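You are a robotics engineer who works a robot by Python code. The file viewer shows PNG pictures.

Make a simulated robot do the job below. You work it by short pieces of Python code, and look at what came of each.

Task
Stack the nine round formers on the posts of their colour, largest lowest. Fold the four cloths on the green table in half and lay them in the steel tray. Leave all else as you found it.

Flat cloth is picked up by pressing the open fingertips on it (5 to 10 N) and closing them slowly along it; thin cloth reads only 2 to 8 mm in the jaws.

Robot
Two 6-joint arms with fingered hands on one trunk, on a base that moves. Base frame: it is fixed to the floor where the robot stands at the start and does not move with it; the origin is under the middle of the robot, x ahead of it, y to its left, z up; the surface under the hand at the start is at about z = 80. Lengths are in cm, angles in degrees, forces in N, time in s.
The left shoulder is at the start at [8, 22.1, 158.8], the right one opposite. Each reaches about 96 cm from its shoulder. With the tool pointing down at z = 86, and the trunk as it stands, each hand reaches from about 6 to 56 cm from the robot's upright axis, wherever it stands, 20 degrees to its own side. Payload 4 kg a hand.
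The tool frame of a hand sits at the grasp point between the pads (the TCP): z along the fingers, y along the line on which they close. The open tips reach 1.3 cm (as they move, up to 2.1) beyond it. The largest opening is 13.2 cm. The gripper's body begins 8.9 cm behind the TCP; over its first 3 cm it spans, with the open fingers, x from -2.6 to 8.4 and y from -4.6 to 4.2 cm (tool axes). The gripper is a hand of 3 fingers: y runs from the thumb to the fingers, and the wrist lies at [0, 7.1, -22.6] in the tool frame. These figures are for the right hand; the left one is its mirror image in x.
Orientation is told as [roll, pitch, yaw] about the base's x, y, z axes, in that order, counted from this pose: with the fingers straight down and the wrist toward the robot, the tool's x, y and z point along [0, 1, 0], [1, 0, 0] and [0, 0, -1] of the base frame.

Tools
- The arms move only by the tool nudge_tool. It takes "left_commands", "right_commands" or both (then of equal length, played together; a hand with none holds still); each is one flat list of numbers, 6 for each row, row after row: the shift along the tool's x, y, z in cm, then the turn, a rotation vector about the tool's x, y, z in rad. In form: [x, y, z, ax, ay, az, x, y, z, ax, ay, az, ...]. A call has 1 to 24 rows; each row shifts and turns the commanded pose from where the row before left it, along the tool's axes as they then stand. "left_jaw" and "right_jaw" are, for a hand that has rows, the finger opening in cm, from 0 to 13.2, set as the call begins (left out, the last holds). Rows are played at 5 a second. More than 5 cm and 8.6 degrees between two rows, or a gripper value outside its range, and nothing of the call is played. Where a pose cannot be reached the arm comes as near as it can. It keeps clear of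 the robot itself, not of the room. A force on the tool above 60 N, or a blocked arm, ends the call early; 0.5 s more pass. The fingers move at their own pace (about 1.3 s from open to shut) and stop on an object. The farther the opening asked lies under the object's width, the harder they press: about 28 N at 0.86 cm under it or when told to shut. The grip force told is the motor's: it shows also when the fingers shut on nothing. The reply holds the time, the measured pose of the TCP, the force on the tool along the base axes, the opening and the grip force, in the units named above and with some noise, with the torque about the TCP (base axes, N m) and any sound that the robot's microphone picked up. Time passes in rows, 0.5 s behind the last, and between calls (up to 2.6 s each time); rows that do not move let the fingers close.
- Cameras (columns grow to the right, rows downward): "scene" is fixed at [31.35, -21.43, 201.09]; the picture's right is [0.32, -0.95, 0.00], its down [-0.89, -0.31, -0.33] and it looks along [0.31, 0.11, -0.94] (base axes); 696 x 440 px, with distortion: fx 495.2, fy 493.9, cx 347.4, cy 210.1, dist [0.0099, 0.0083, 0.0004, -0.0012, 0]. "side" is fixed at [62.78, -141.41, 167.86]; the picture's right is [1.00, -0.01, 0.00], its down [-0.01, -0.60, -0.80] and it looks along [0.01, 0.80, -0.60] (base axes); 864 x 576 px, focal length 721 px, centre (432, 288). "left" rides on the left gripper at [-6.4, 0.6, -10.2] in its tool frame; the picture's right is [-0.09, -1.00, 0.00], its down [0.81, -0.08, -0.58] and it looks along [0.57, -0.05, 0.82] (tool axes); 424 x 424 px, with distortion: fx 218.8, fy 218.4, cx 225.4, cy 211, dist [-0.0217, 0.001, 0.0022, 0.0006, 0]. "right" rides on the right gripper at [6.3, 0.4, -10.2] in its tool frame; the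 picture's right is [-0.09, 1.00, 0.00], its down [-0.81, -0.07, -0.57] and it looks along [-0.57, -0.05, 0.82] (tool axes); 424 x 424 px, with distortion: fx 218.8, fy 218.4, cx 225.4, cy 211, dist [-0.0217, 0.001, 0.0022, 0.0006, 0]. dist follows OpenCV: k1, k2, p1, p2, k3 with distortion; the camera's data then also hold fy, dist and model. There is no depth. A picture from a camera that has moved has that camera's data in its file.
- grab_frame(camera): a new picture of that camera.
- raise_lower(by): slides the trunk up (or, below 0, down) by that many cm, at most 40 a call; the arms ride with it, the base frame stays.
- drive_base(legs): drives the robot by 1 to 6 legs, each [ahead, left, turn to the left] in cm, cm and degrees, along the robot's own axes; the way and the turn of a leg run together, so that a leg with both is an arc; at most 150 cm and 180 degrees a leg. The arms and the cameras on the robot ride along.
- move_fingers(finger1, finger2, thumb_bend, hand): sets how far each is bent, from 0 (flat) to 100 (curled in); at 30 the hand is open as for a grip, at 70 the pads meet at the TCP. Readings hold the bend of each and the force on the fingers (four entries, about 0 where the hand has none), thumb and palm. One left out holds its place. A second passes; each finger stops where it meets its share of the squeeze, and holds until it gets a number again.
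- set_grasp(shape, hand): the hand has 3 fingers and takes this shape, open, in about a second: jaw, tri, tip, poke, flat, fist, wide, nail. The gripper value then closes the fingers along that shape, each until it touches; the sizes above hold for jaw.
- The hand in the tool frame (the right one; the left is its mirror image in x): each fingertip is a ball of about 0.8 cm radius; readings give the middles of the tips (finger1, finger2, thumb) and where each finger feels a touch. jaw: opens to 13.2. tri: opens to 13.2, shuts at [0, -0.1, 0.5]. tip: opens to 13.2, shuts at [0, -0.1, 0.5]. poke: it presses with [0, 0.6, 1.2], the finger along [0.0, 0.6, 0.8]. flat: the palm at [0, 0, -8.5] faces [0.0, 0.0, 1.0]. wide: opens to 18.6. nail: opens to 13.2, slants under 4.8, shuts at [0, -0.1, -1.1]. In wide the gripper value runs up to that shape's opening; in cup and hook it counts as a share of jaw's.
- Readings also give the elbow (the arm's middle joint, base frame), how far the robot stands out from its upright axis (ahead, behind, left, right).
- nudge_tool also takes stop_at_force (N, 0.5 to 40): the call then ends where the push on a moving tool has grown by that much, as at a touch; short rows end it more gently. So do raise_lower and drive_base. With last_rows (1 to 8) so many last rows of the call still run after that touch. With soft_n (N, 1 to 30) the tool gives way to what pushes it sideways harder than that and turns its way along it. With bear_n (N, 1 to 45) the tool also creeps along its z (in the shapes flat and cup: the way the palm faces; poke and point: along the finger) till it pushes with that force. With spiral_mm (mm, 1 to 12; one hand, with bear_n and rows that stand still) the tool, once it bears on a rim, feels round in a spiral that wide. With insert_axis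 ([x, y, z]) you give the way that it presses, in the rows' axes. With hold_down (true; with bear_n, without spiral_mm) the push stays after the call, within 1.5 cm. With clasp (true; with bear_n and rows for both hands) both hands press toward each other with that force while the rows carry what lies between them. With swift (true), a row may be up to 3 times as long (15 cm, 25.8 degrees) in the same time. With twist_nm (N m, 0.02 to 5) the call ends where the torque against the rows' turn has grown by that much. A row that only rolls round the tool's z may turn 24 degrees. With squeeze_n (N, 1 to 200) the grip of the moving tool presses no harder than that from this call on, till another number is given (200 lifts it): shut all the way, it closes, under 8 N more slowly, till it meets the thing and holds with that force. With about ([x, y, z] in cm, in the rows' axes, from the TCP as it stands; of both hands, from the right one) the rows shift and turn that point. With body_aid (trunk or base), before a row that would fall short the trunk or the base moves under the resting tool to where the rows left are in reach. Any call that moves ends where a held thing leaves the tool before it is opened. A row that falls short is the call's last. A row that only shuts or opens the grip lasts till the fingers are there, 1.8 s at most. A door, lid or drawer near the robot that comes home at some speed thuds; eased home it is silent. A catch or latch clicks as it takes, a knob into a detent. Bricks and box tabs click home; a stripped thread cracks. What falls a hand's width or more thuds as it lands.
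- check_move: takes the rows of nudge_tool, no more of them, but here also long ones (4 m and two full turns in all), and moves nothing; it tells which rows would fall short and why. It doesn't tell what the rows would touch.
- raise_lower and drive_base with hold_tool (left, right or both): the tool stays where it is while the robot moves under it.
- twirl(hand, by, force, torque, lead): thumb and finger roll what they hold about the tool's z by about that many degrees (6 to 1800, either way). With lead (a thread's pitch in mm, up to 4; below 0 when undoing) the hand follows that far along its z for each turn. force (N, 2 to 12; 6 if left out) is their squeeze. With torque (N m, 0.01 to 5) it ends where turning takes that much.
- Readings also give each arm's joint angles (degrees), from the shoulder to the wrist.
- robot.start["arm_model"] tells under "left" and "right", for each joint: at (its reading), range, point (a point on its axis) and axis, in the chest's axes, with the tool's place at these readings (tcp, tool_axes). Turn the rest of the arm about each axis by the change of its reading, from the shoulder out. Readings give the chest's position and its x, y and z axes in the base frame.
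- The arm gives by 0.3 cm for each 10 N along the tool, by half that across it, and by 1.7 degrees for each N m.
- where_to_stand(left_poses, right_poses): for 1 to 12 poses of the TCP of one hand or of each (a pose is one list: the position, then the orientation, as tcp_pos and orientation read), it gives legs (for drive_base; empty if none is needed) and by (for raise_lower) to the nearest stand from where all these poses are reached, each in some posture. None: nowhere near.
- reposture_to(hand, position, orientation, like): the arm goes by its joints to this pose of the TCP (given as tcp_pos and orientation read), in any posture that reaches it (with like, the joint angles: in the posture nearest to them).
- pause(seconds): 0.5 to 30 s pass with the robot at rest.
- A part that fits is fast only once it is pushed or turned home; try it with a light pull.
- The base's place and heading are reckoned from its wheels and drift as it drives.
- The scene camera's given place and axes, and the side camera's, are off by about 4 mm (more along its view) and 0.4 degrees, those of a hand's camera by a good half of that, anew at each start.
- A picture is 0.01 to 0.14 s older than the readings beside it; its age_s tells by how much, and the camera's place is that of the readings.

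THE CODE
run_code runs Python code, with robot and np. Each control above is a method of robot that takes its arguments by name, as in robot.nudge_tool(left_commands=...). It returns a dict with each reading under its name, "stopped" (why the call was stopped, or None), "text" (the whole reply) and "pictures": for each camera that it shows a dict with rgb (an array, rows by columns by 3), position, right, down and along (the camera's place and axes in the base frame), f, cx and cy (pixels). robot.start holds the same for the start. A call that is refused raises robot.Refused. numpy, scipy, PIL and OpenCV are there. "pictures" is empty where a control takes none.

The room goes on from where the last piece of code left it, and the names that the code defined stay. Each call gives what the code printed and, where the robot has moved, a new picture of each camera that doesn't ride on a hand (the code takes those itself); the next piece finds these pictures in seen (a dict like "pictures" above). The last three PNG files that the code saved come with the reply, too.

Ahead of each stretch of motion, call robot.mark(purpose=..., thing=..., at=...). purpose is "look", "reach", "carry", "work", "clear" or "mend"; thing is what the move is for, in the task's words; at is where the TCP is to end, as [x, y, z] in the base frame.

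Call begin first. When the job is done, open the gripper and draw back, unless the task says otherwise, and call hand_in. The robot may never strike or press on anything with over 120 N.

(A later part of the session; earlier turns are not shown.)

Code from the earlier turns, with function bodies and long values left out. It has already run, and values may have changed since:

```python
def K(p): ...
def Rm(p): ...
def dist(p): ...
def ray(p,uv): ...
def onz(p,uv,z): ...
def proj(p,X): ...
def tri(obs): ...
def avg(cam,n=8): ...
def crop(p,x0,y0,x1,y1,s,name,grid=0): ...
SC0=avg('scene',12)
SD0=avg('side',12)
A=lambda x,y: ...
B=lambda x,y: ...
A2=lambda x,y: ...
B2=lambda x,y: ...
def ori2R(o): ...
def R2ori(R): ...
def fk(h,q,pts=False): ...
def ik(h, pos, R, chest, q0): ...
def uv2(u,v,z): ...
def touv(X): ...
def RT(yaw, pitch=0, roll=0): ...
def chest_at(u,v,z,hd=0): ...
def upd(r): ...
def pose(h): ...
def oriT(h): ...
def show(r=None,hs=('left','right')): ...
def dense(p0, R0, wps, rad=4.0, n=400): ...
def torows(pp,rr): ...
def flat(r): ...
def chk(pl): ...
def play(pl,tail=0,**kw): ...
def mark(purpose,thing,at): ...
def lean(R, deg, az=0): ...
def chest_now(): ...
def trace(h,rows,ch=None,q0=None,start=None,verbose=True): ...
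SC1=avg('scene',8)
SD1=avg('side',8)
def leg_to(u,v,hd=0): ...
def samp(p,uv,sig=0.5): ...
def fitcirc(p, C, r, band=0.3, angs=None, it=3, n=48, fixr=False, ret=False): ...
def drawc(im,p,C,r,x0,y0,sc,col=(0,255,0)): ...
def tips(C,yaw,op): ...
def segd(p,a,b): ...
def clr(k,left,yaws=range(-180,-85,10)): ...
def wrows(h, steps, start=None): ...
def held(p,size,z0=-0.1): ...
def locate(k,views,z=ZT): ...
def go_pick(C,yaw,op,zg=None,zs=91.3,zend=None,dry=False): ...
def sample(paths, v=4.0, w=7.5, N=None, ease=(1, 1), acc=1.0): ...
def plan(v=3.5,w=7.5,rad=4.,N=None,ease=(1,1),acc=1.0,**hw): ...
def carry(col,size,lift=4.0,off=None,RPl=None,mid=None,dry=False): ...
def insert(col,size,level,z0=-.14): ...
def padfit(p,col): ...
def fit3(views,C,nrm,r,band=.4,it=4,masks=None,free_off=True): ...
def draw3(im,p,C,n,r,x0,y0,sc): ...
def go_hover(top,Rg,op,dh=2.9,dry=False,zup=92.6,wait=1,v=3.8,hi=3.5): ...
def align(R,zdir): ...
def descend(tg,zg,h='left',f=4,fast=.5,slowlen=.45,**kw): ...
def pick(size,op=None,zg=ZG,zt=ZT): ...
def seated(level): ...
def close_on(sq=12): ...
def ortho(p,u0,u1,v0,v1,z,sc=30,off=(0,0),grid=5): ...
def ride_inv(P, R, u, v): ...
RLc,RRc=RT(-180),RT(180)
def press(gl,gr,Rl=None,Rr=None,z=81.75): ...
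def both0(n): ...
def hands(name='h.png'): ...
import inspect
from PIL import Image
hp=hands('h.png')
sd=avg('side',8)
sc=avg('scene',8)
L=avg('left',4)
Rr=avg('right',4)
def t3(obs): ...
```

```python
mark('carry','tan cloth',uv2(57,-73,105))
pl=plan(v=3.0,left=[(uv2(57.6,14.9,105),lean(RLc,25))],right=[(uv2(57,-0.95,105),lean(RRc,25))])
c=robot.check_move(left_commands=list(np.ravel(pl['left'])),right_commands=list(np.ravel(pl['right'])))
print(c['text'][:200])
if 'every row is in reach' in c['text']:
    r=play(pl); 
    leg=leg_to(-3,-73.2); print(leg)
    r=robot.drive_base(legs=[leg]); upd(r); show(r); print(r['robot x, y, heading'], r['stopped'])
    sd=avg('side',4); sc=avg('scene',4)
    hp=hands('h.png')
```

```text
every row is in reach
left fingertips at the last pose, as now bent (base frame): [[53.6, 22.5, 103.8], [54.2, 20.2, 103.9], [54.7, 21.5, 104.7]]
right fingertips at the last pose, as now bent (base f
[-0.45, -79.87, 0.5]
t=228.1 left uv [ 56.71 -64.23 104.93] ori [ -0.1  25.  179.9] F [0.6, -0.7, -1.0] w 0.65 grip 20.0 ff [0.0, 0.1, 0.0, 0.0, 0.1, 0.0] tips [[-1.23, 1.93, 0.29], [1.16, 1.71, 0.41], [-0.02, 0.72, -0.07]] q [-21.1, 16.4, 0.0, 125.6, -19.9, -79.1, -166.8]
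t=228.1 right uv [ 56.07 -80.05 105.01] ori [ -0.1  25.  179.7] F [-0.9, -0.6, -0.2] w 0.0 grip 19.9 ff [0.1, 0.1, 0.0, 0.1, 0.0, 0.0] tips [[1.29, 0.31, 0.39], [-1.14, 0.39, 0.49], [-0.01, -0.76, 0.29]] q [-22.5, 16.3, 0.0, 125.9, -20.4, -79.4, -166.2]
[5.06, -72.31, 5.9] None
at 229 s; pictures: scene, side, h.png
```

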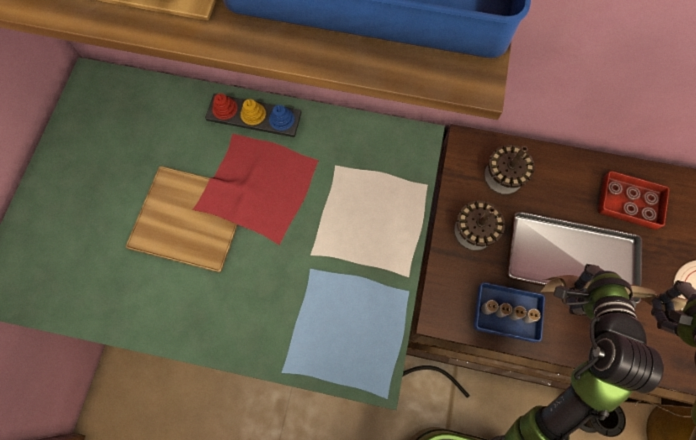

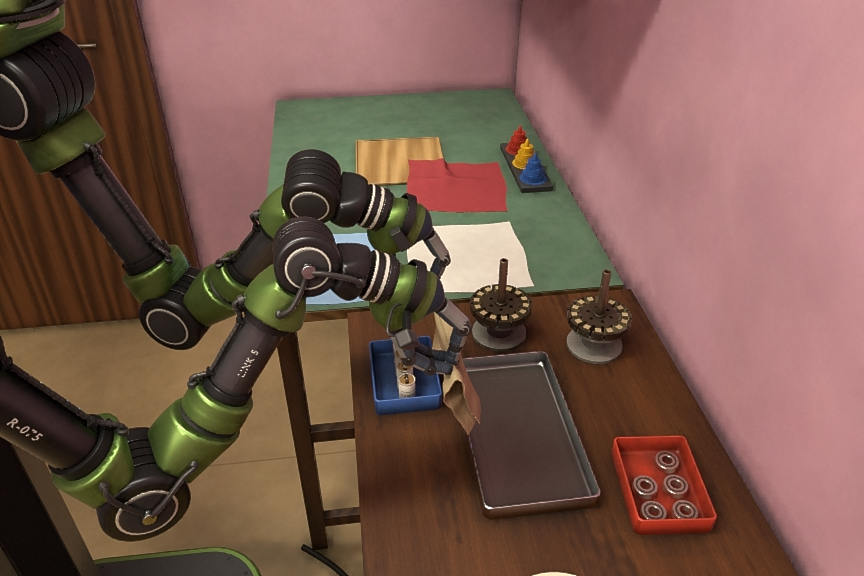

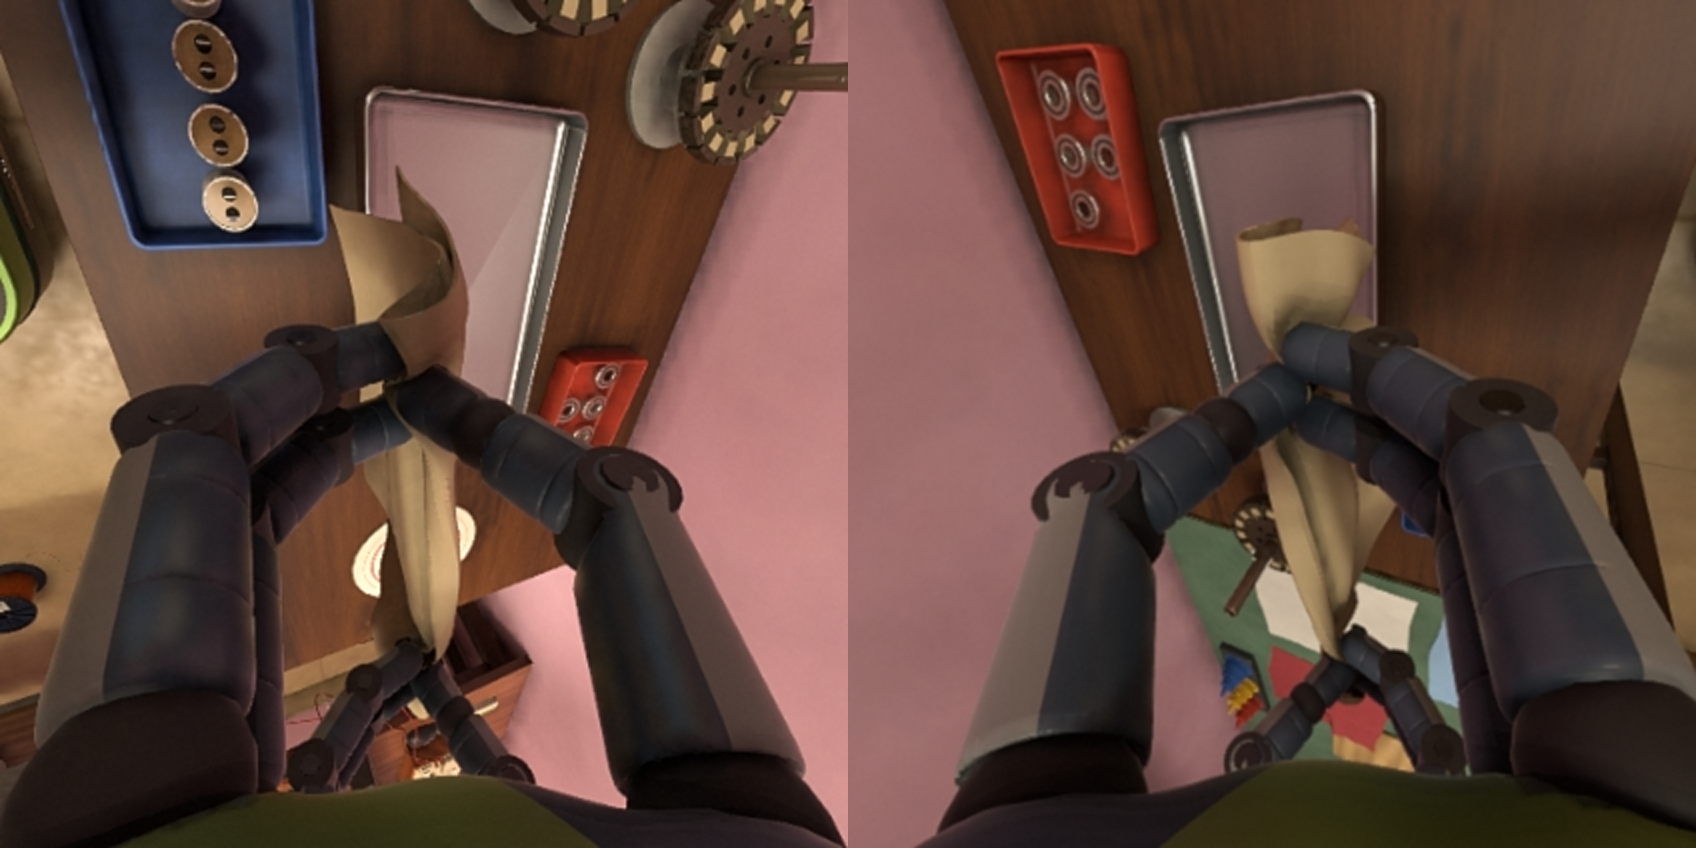

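```python
L=avg('left',4); Rr=avg('right',4)
a=ortho(L,50,90,-95,-45,83.5,sc=16); b=ortho(Rr,50,90,-95,-45,83.5,sc=16); c=ortho(SC1,50,90,-95,-45,83.5,sc=16)
print(a.shape)
Image.fromarray(np.hstack([a,b]).astype(np.uint8)).save('o.png')
Image.fromarray(c.astype(np.uint8)).save('o2.png')
crop(sd,400,290,520,450,6,'sd.png',grid=20)
```

```text
(640, 800, 3)
at 229 s; pictures: o.png, o2.png, sd.png
```

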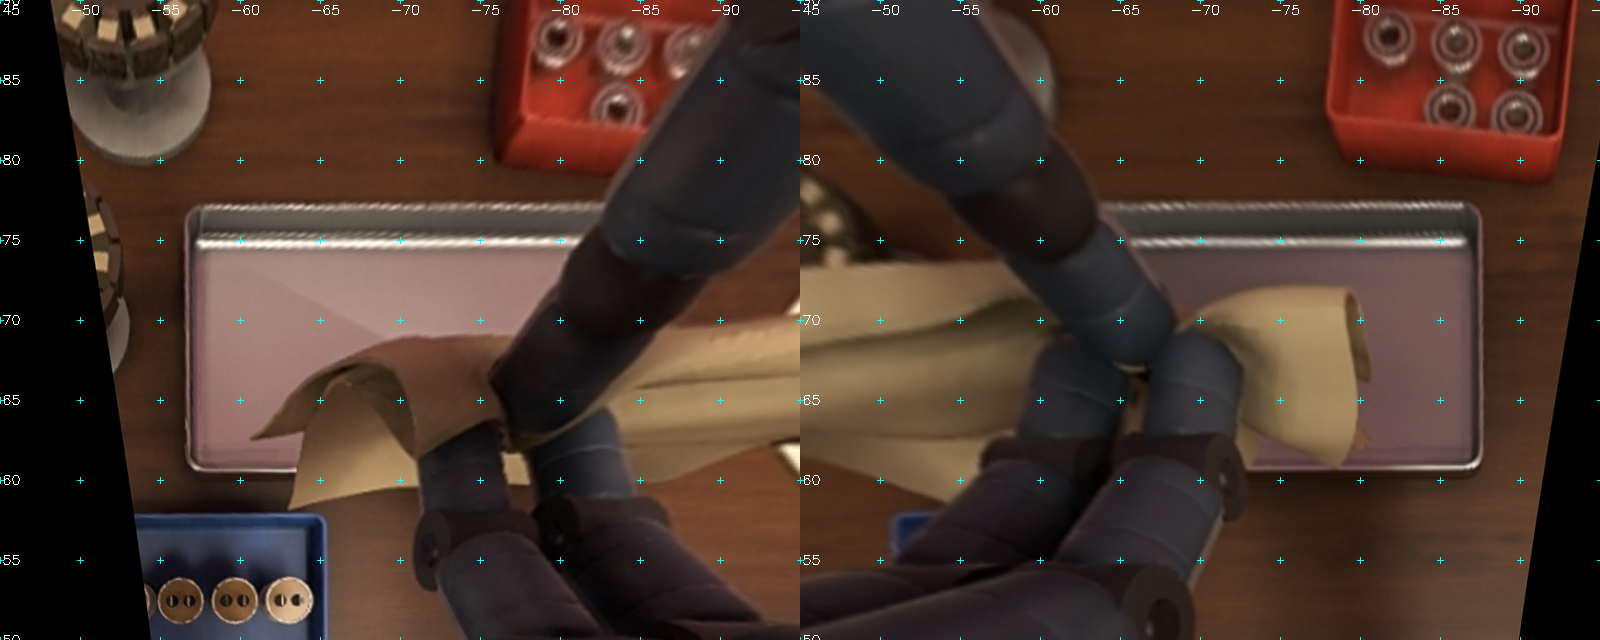

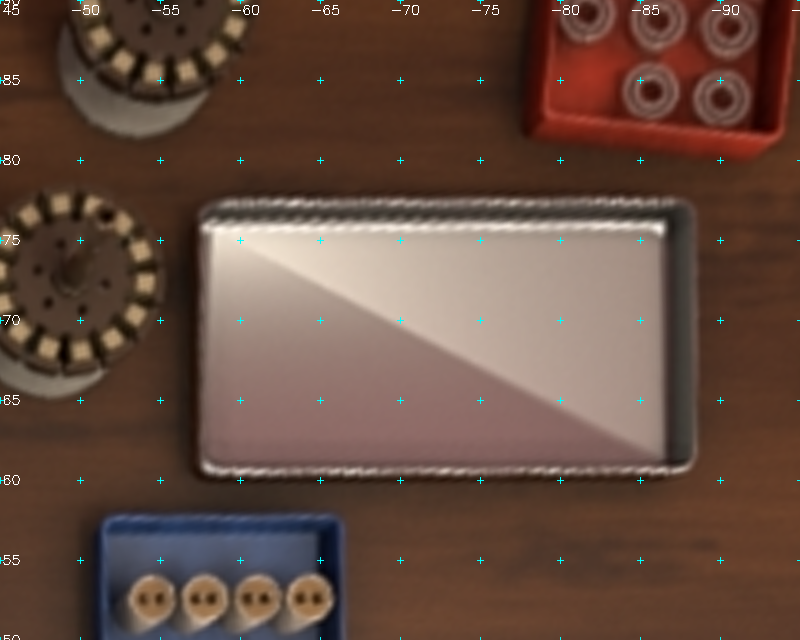

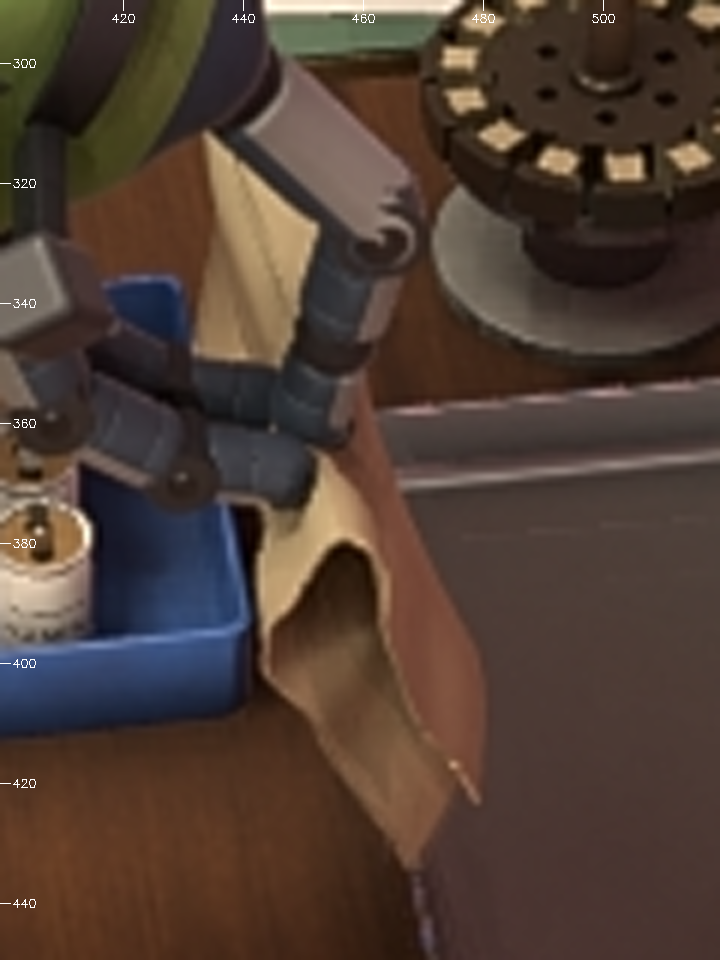

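```python
vL,vR=-64.25,-80.15
mark('carry','tan cloth',uv2(76.8,-72.2,97.5))
pl=plan(v=3.0,left=[(uv2(70,vL,103),None),(uv2(77.5,vL,97.5),lean(RLc,28))],right=[(uv2(69,vR,103),None),(uv2(76.3,vR,97.5),lean(RRc,28))])
def ok(pl):
    kw={h+'_commands':[float(x) for x in np.ravel(pl[h])] for h in pl}
    c=robot.check_move(**kw)
    good='every row is in reach' in c['text']
    if not good: print(c['text'][:900])
    return good
print(len(pl['left']))
if ok(pl):
    r=play(pl); show(r)
    sd=avg('side',3); crop(sd,440,300,680,520,4,'sd.png',grid=20)
    hp=hands('h.png')
```

```text
11
t=231.6 left uv [ 77.55 -64.39  97.52] ori [ -0.1  27.8 180. ] F [0.7, -0.5, -0.5] w 0.62 grip 20.4 ff [0.0, 0.0, 0.1, 0.0, 0.0, 0.1] tips [[-1.23, 1.93, 0.29], [1.16, 1.71, 0.41], [-0.02, 0.72, -0.07]] q [-13.8, 34.6, 0.0, 79.2, -18.1, -47.9, -162.3]
t=231.6 right uv [ 76.36 -80.28  97.55] ori [  0.   28.1 179.8] F [-0.3, -0.3, 0.1] w 0.0 grip 20.1 ff [0.1, 0.1, 0.1, 0.0, 0.1, 0.0] tips [[1.29, 0.31, 0.39], [-1.14, 0.39, 0.49], [-0.01, -0.76, 0.29]] q [-15.1, 33.3, 0.0, 81.4, -18.5, -48.6, -161.9]
at 232 s; pictures: scene, side, sd.png, h.png
```

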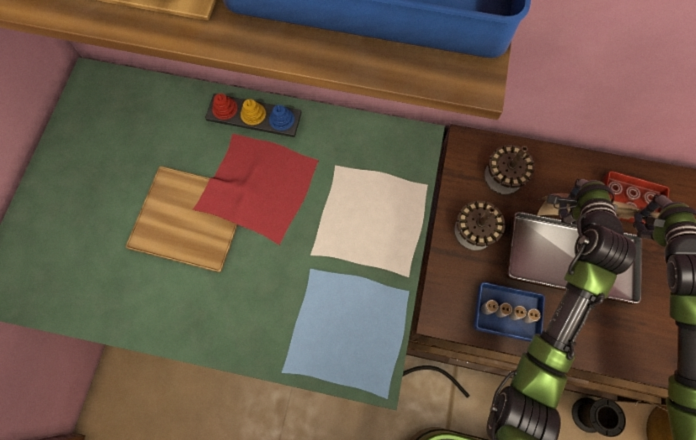

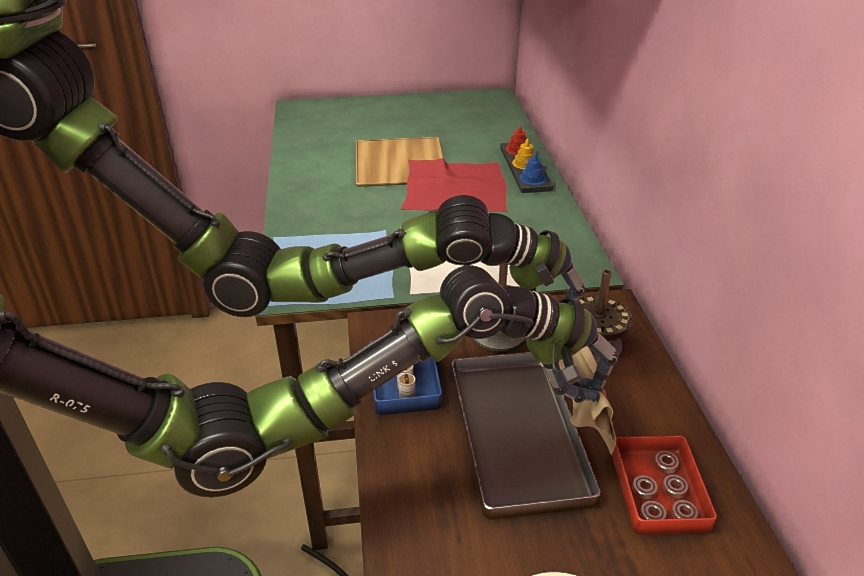

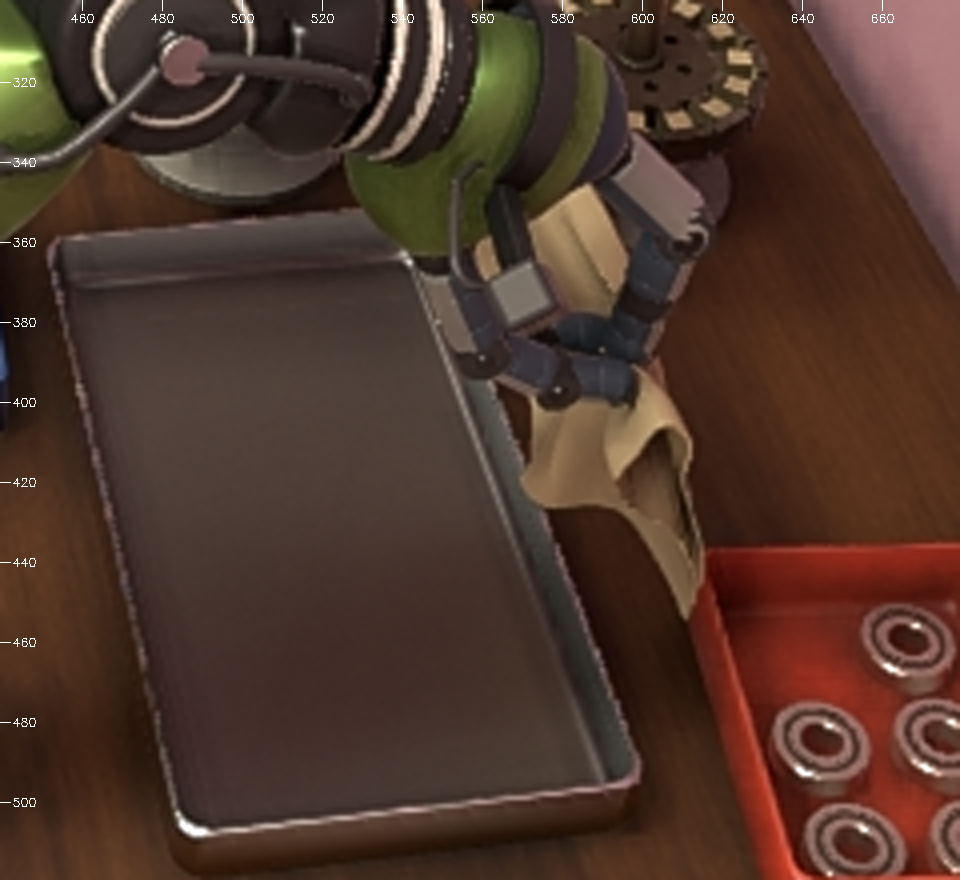

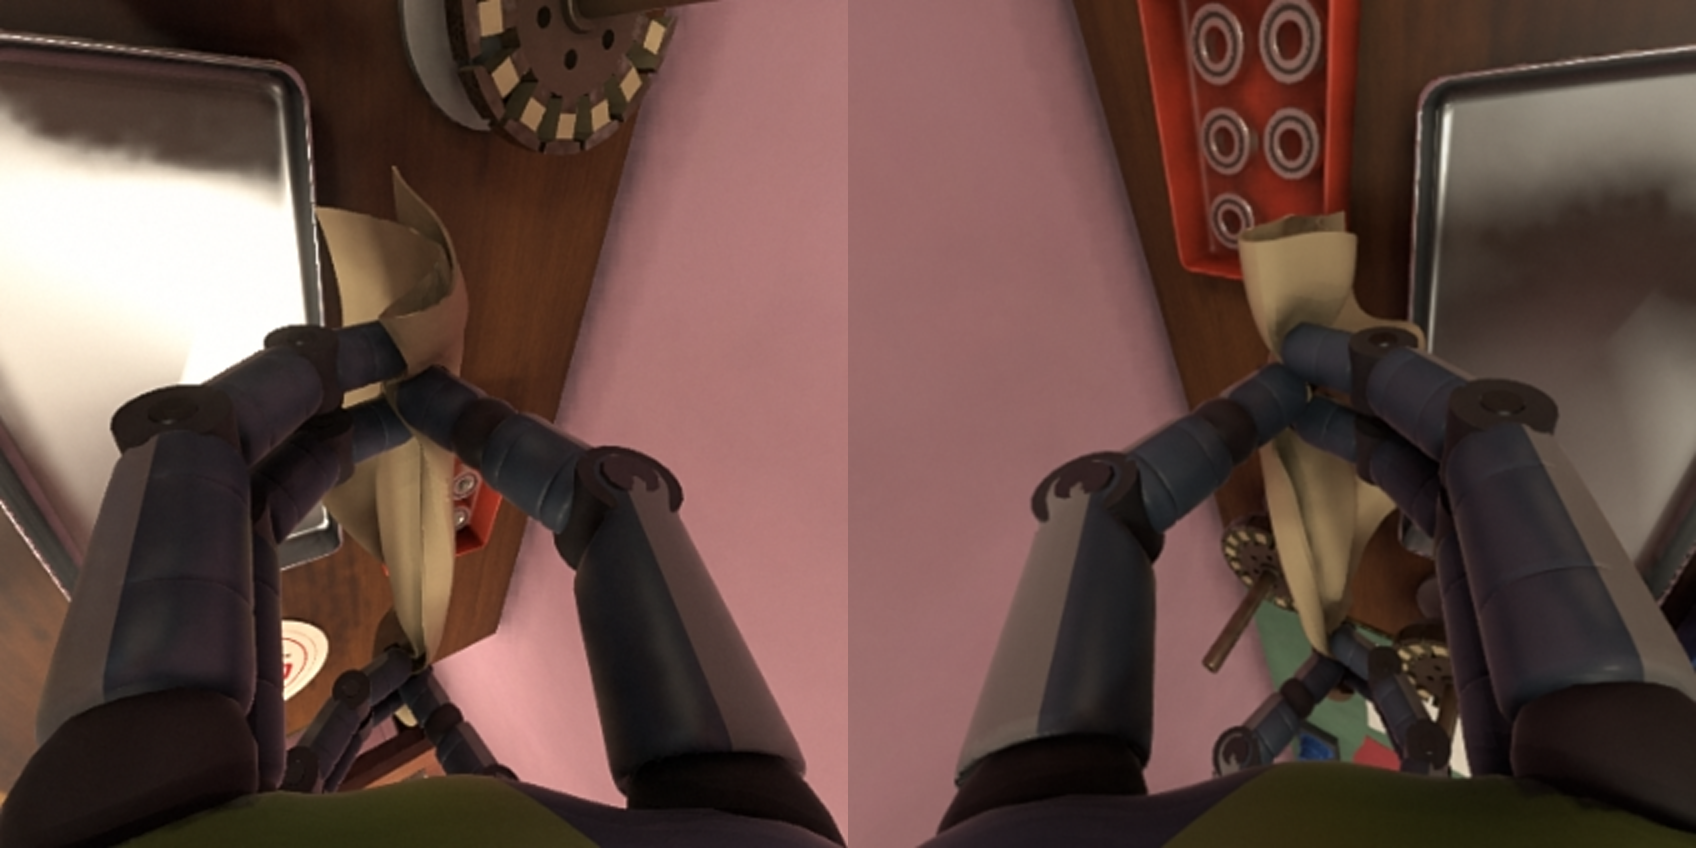

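```python
mark('carry','tan cloth',uv2(64.6,-72.2,85))
pl=plan(v=1.3,rad=2.5,left=[(uv2(76.3,vL,94.3),None),(uv2(65.2,vL,85.2),lean(RLc,12))],right=[(uv2(75.2,vR,94.3),None),(uv2(64.2,vR,85.2),lean(RRc,12))])
print(len(pl['left']))
if ok(pl):
    r=play(pl); show(r)
    sd=avg('side',3); crop(sd,420,330,620,530,5,'sd.png',grid=20)
    sc=avg('scene',3); crop(sc,490,190,670,330,6,'sc.png',grid=20)
    hp=hands('h.png')
```

```text
15
t=235.3 left uv [ 65.28 -64.24  85.15] ori [   0.    12.3 -179.9] F [0.9, -0.3, -0.3] w 0.62 grip 20.1 ff [0.1, 0.0, 0.0, 0.0, 0.0, 0.0] tips [[-1.23, 1.93, 0.29], [1.16, 1.71, 0.41], [-0.02, 0.72, -0.07]] q [-15.6, 20.4, 0.0, 87.4, -15.2, -57.4, -161.6]
t=235.3 right uv [ 64.17 -80.17  85.21] ori [   0.    12.  -179.9] F [-0.2, 0.3, 0.1] w 0.0 grip 20.2 ff [0.1, 0.0, 0.0, 0.1, 0.1, 0.1] tips [[1.29, 0.31, 0.39], [-1.14, 0.39, 0.49], [-0.01, -0.76, 0.29]] q [-17.1, 19.7, 0.0, 88.8, -15.4, -58.4, -161.5]
at 235 s; pictures: scene, side, sd.png, sc.png, h.png
```

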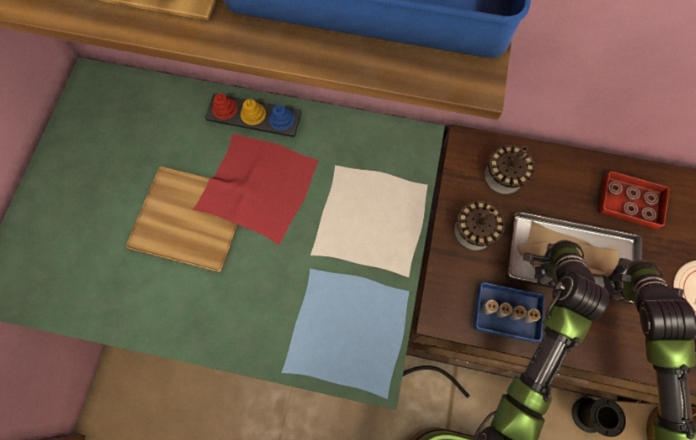

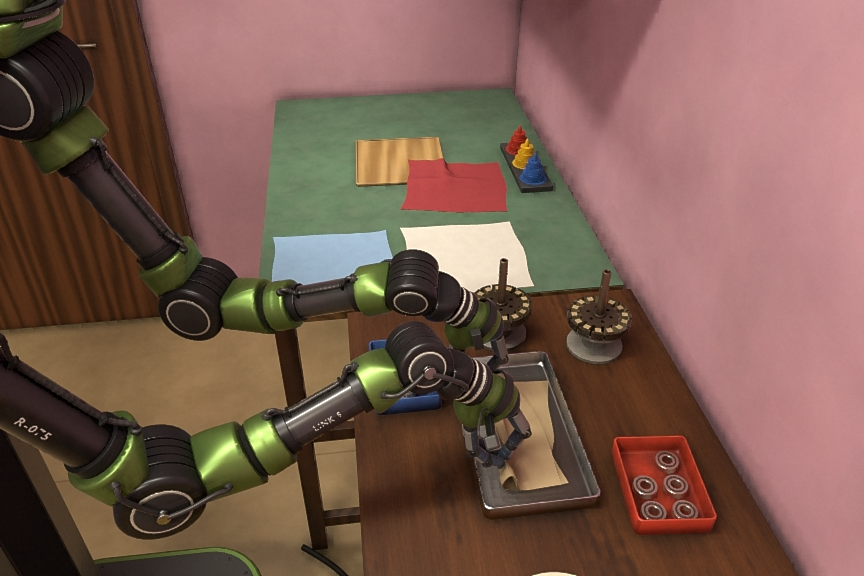

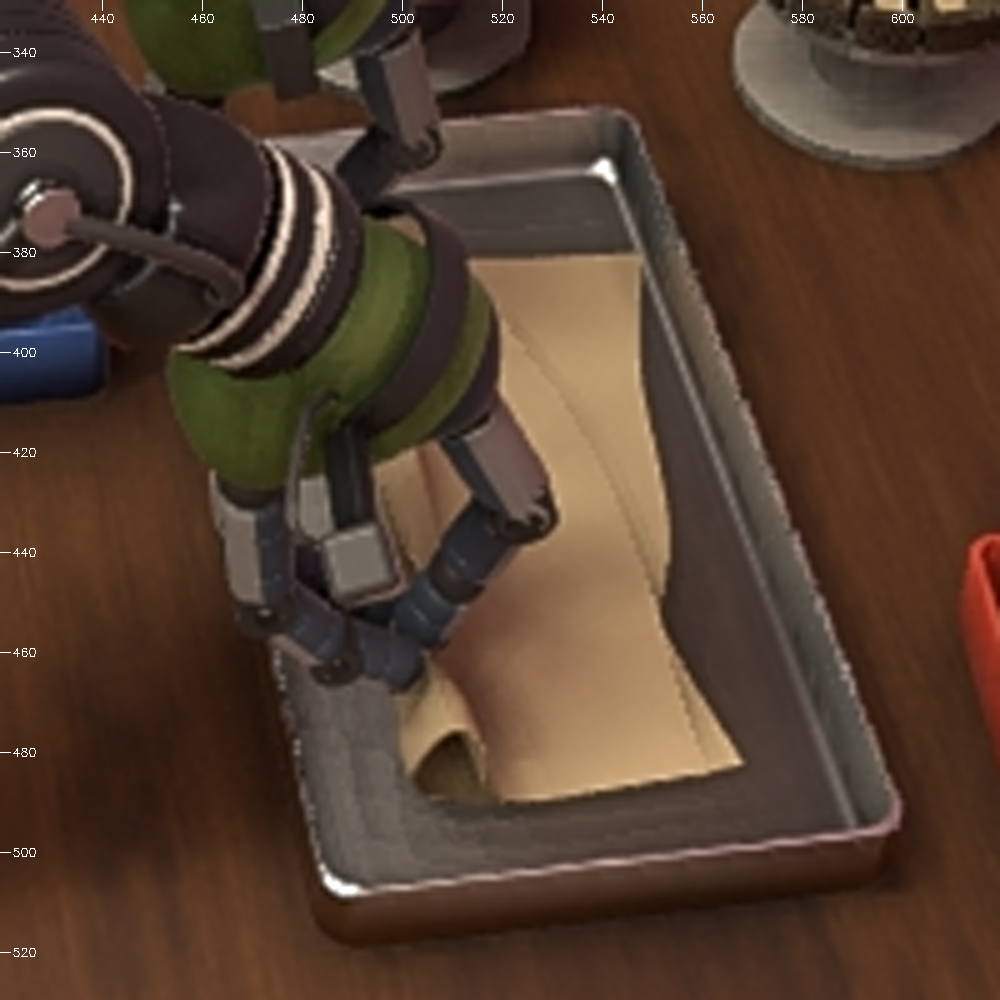

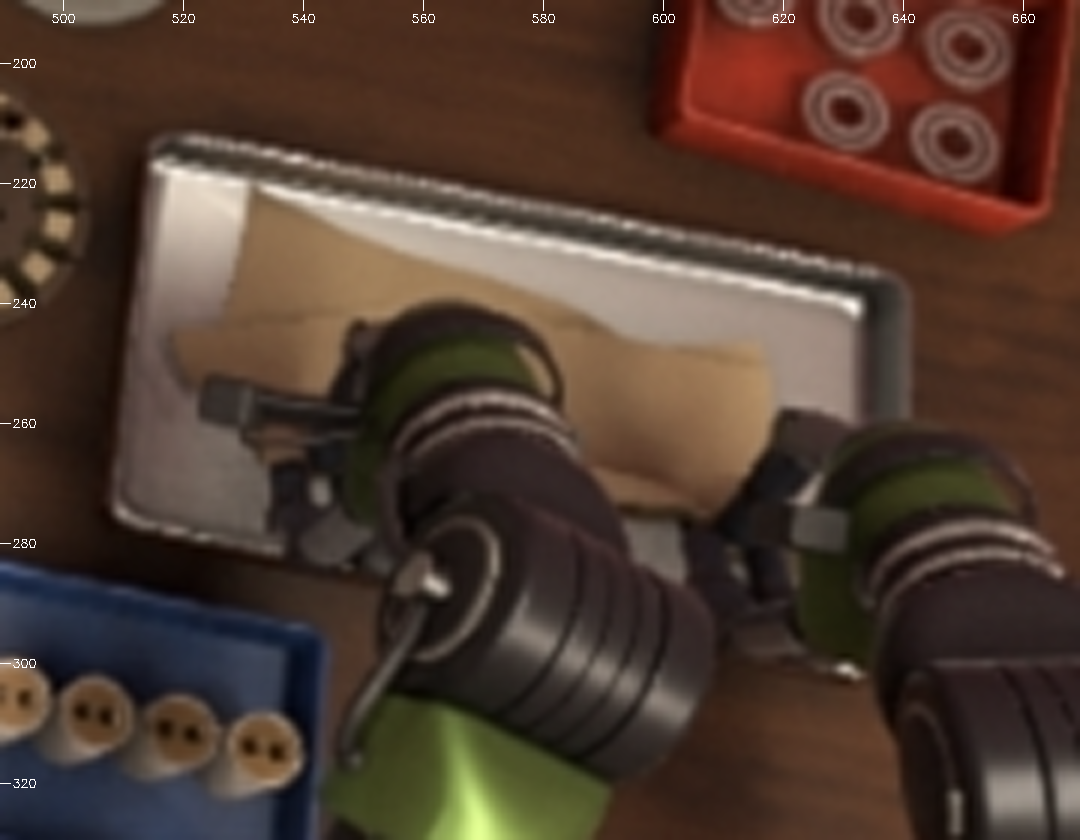

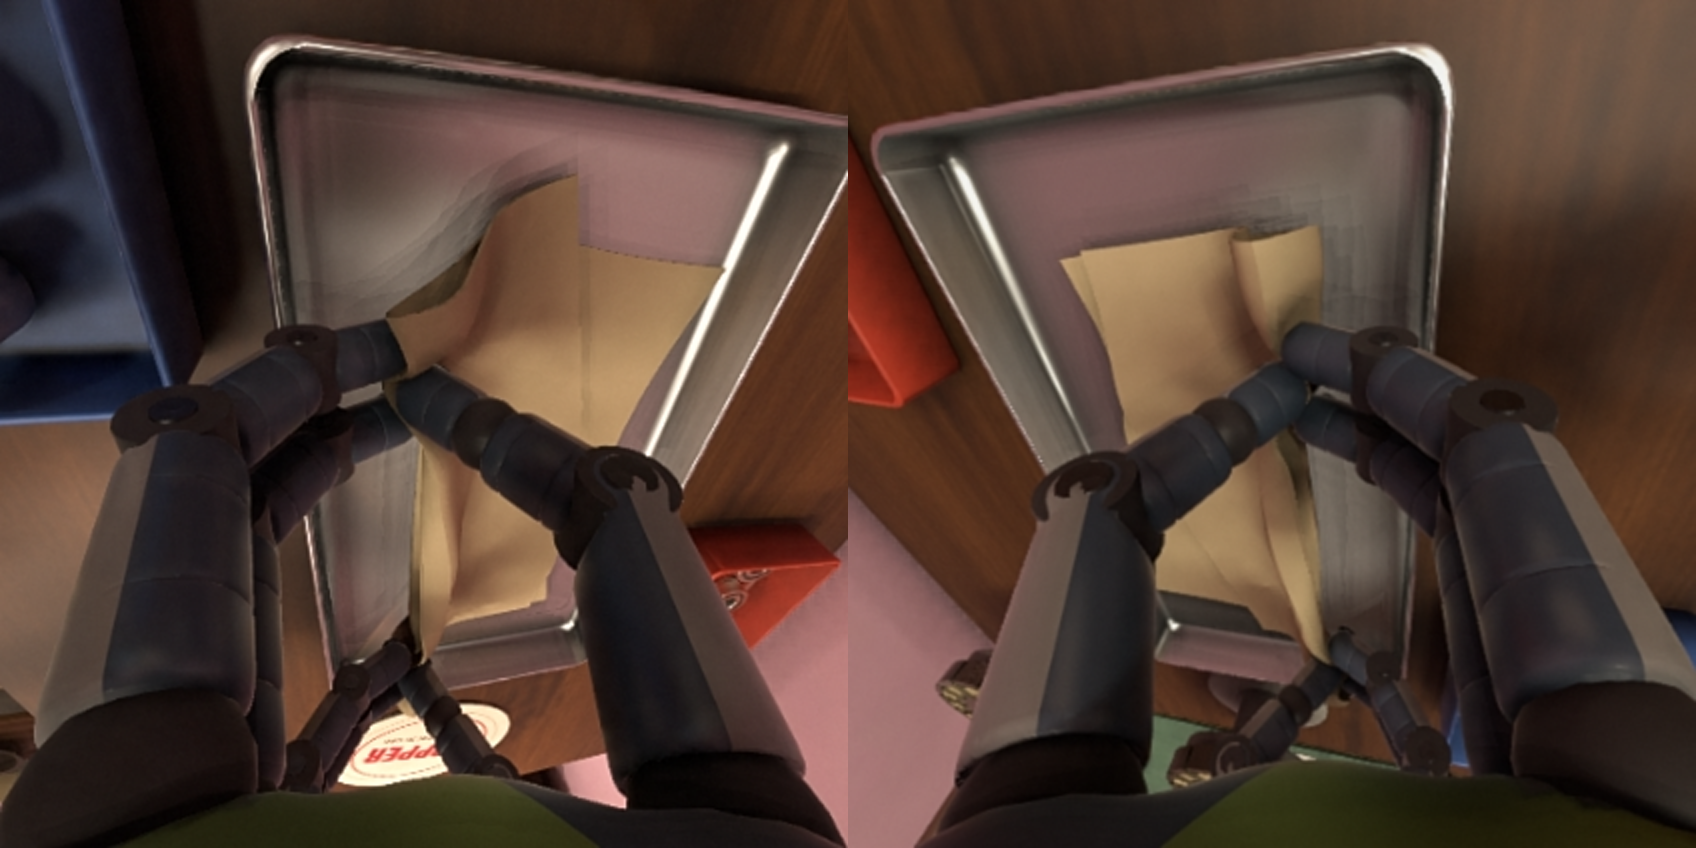

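```python
L=avg('left',4); Rr=avg('right',4); sd=avg('side',6); sc=avg('scene',6)
a=ortho(L,57,81,-92,-53,80.8,sc=22); b=ortho(Rr,57,81,-92,-53,80.8,sc=22); c=ortho(sc,57,81,-92,-53,80.8,sc=22); d=ortho(sd,57,81,-92,-53,80.8,sc=22)
Image.fromarray(np.vstack([np.hstack([a,b]),np.hstack([c,d])]).astype(np.uint8)).save('o.png')
```

```text
at 235 s; pictures: o.png
```

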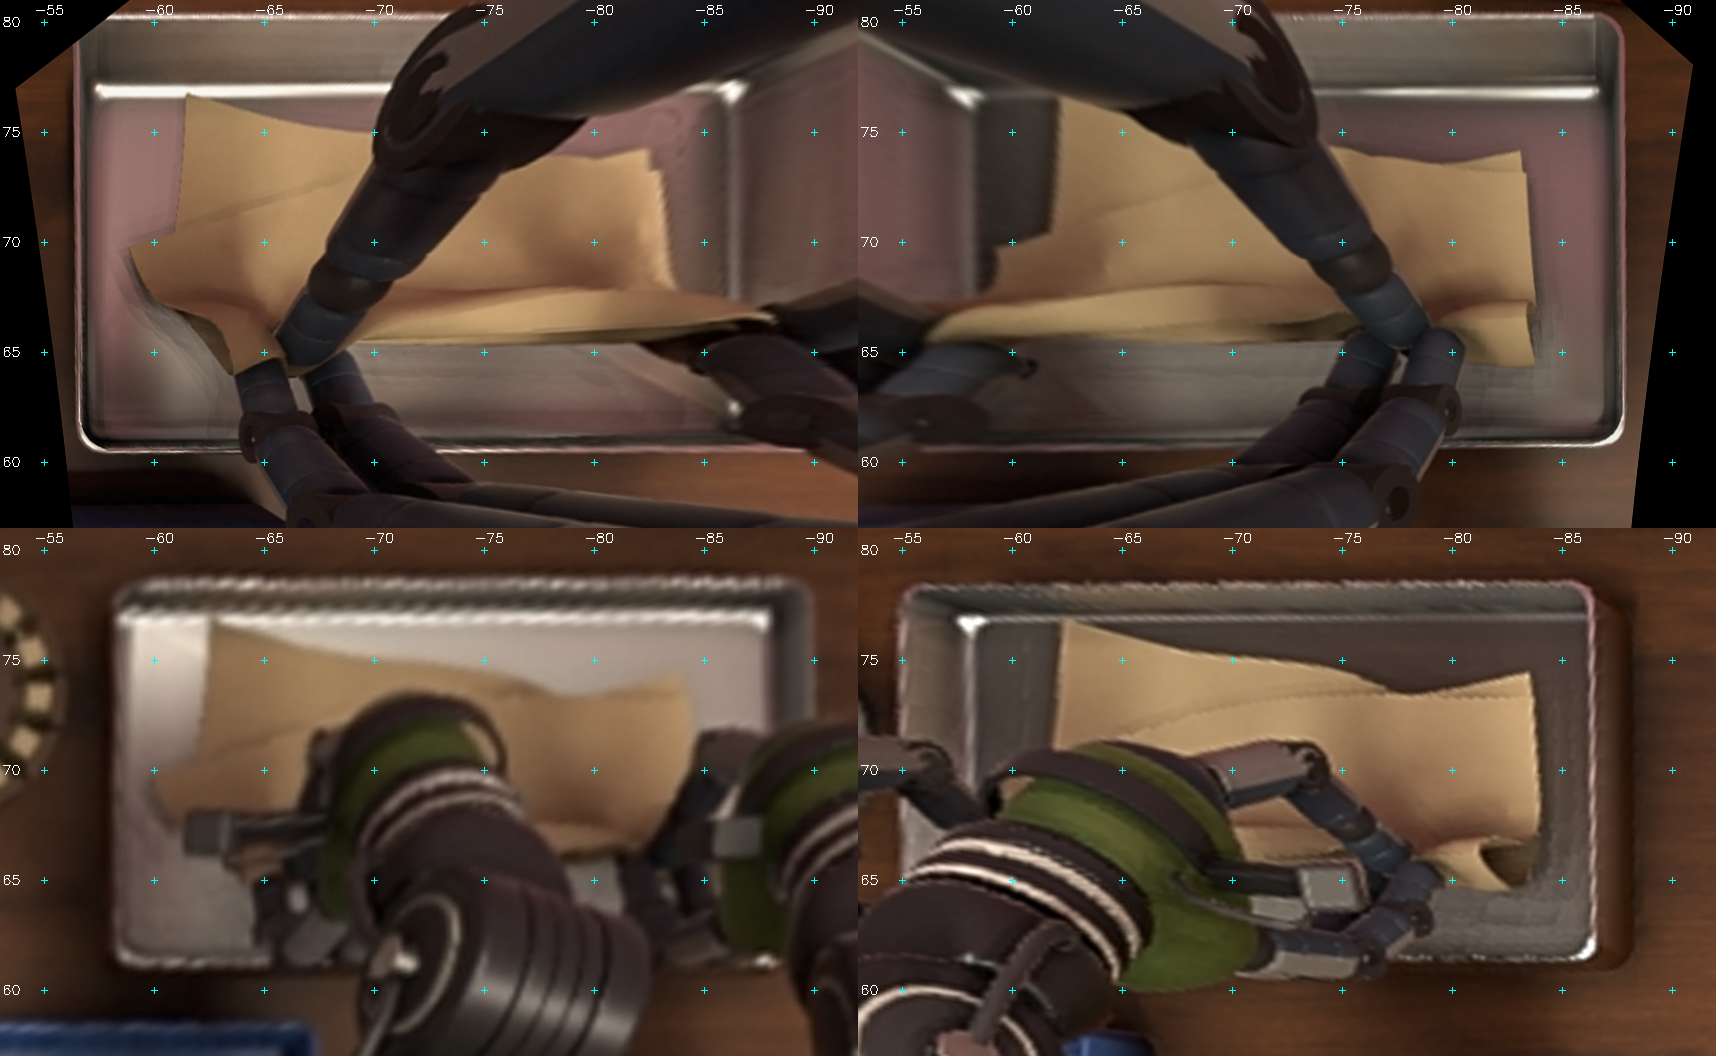

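```python
a=ortho(SC0,22,58,-12,26,80.3,sc=20); b=ortho(SD0,22,58,-12,26,80.3,sc=20)
c=ortho(SC1,22,58,-12,26,80.3,sc=20); d=ortho(SD1,22,58,-12,26,80.3,sc=20)
Image.fromarray(np.vstack([np.hstack([a,b]),np.hstack([c,d])]).astype(np.uint8)).save('o.png')
crop(sd,480,370,580,500,9,'sd.png')
```

```text
at 235 s; pictures: o.png, sd.png
```

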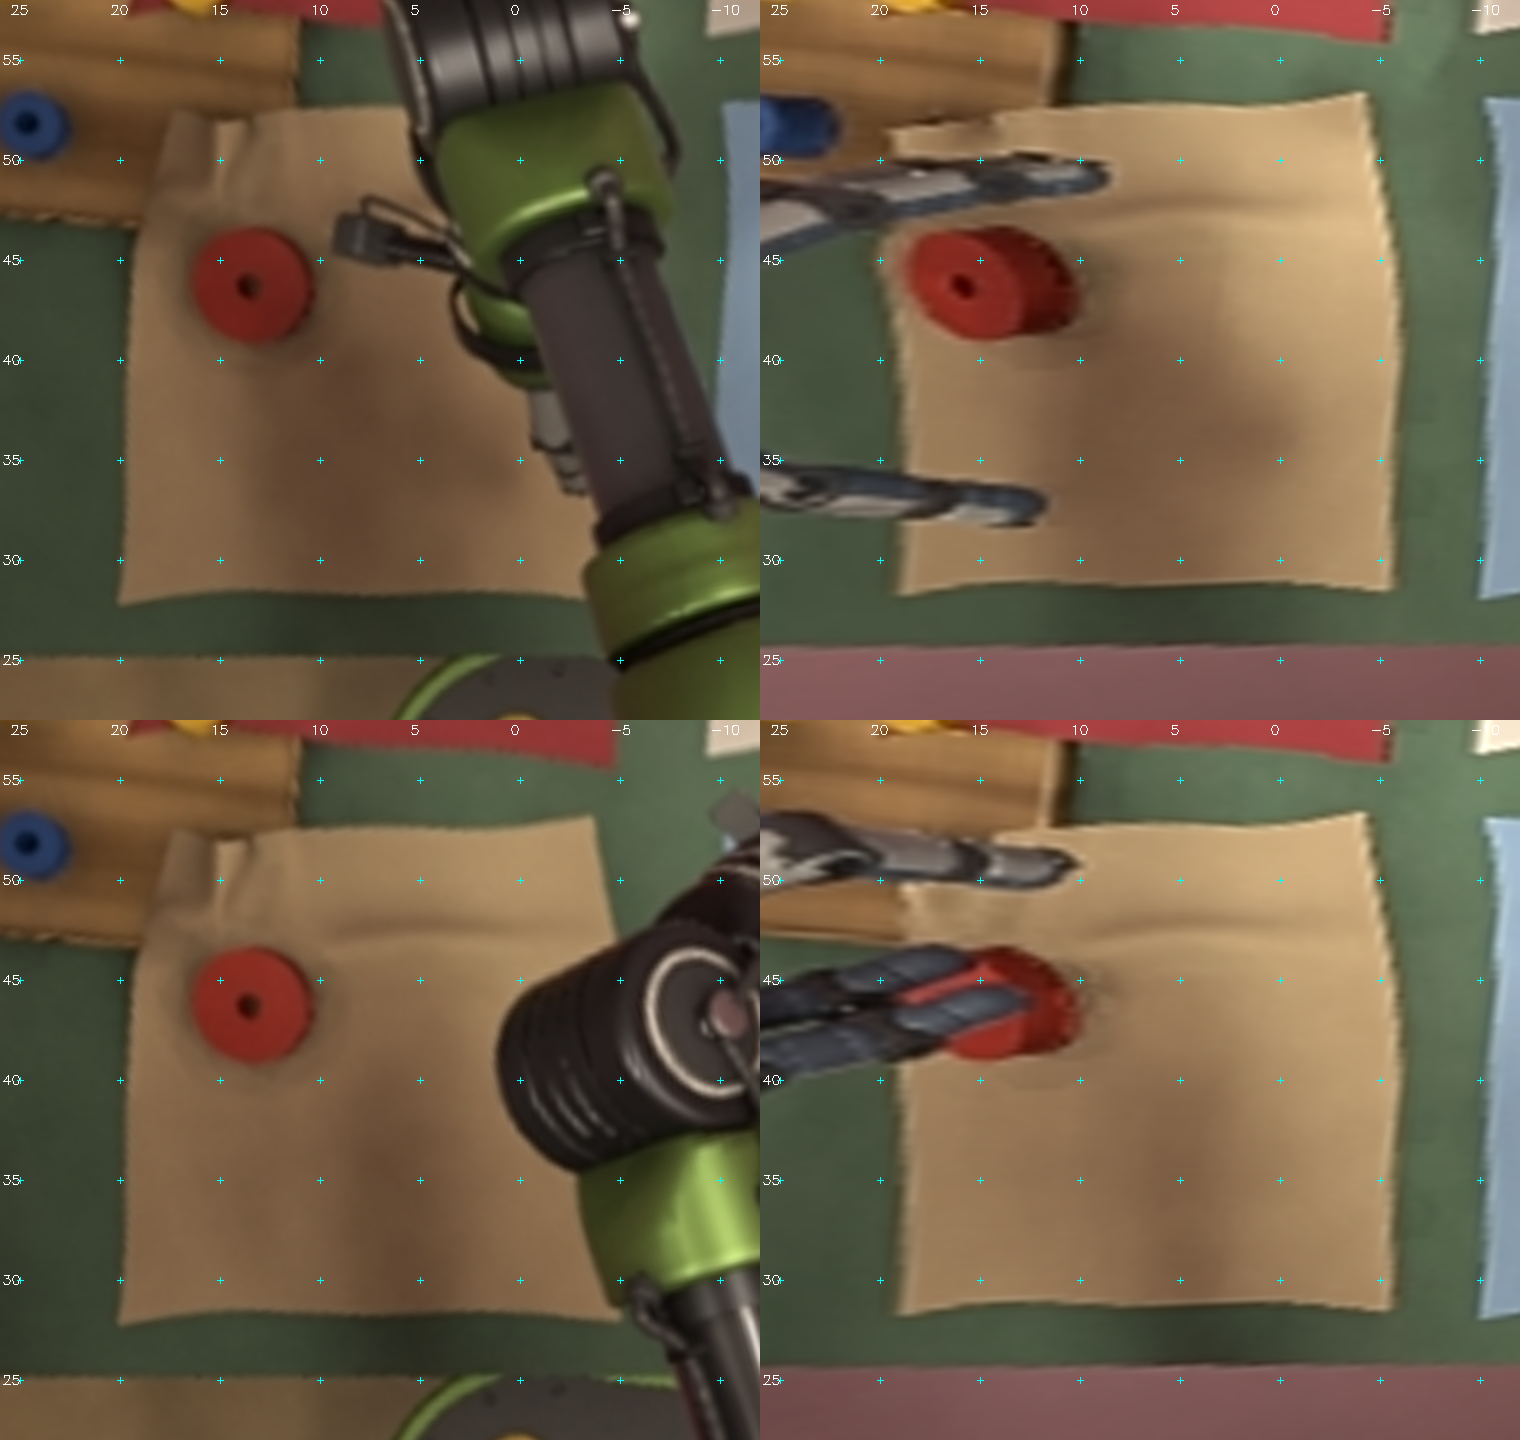

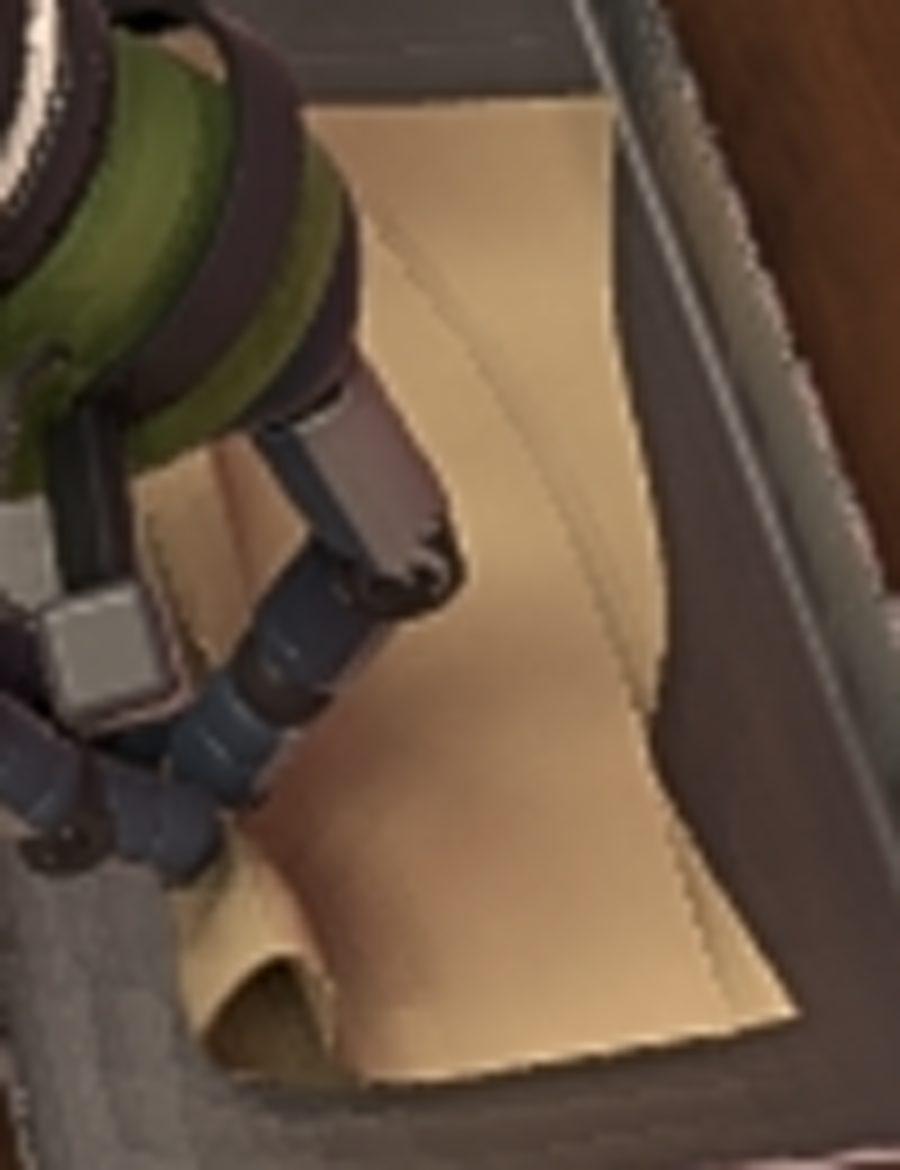

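```python
mark('clear','tan cloth',uv2(65.5,-72.2,93))
pl=plan(v=2.0,left=[(uv2(65.2,vL,88),None),(uv2(66.5,vL+0.5,93),lean(RLc,12))],right=[(uv2(64.2,vR,88),None),(uv2(64.5,vR-1,94),lean(RRc,12))])
for h in pl: pl[h]=np.vstack([np.zeros((2,6)),np.array(pl[h]).reshape(-1,6)])
r=play(pl,left_jaw=3.2,right_jaw=3.2); show(r)
L=avg('left',3); Rr=avg('right',3); sd=avg('side',4); sc=avg('scene',4)
def tray4(z=80.8,name='o.png'):
    a=ortho(L,57,81,-92,-53,z,sc=22); b=ortho(Rr,57,81,-92,-53,z,sc=22); c=ortho(sc,57,81,-92,-53,z,sc=22); d=ortho(sd,57,81,-92,-53,z,sc=22)
    Image.fromarray(np.vstack([np.hstack([a,b]),np.hstack([c,d])]).astype(np.uint8)).save(name)
tray4(); crop(sd,440,340,620,520,5,'sd.png'); hp=hands('h.png')
```

```text
t=238.3 left uv [ 66.47 -63.77  92.99] ori [   0.1   11.8 -179.9] F [0.3, -0.3, -1.3] w 3.3 grip 0.0 ff [0.0, 0.0, 0.0, 0.0, 0.0, 0.0] tips [[-1.26, 2.34, 0.48], [1.14, 2.42, 0.48], [0.03, -2.59, 0.46]] q [-14.6, 25.7, 0.0, 93.1, -12.8, -68.3, -165.6]
t=238.3 right uv [ 64.43 -81.18  93.96] ori [  0.1  12.  180. ] F [0.1, -0.3, -0.5] w 3.2 grip 0.0 ff [0.1, 0.0, 0.0, 0.1, 0.1, 0.0] tips [[1.27, 2.38, 0.48], [-1.16, 2.36, 0.46], [-0.02, -2.49, 0.39]] q [-16.0, 23.9, 0.0, 97.7, -12.9, -70.9, -166.2]
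at 238 s; pictures: scene, side, o.png, sd.png, h.png
```

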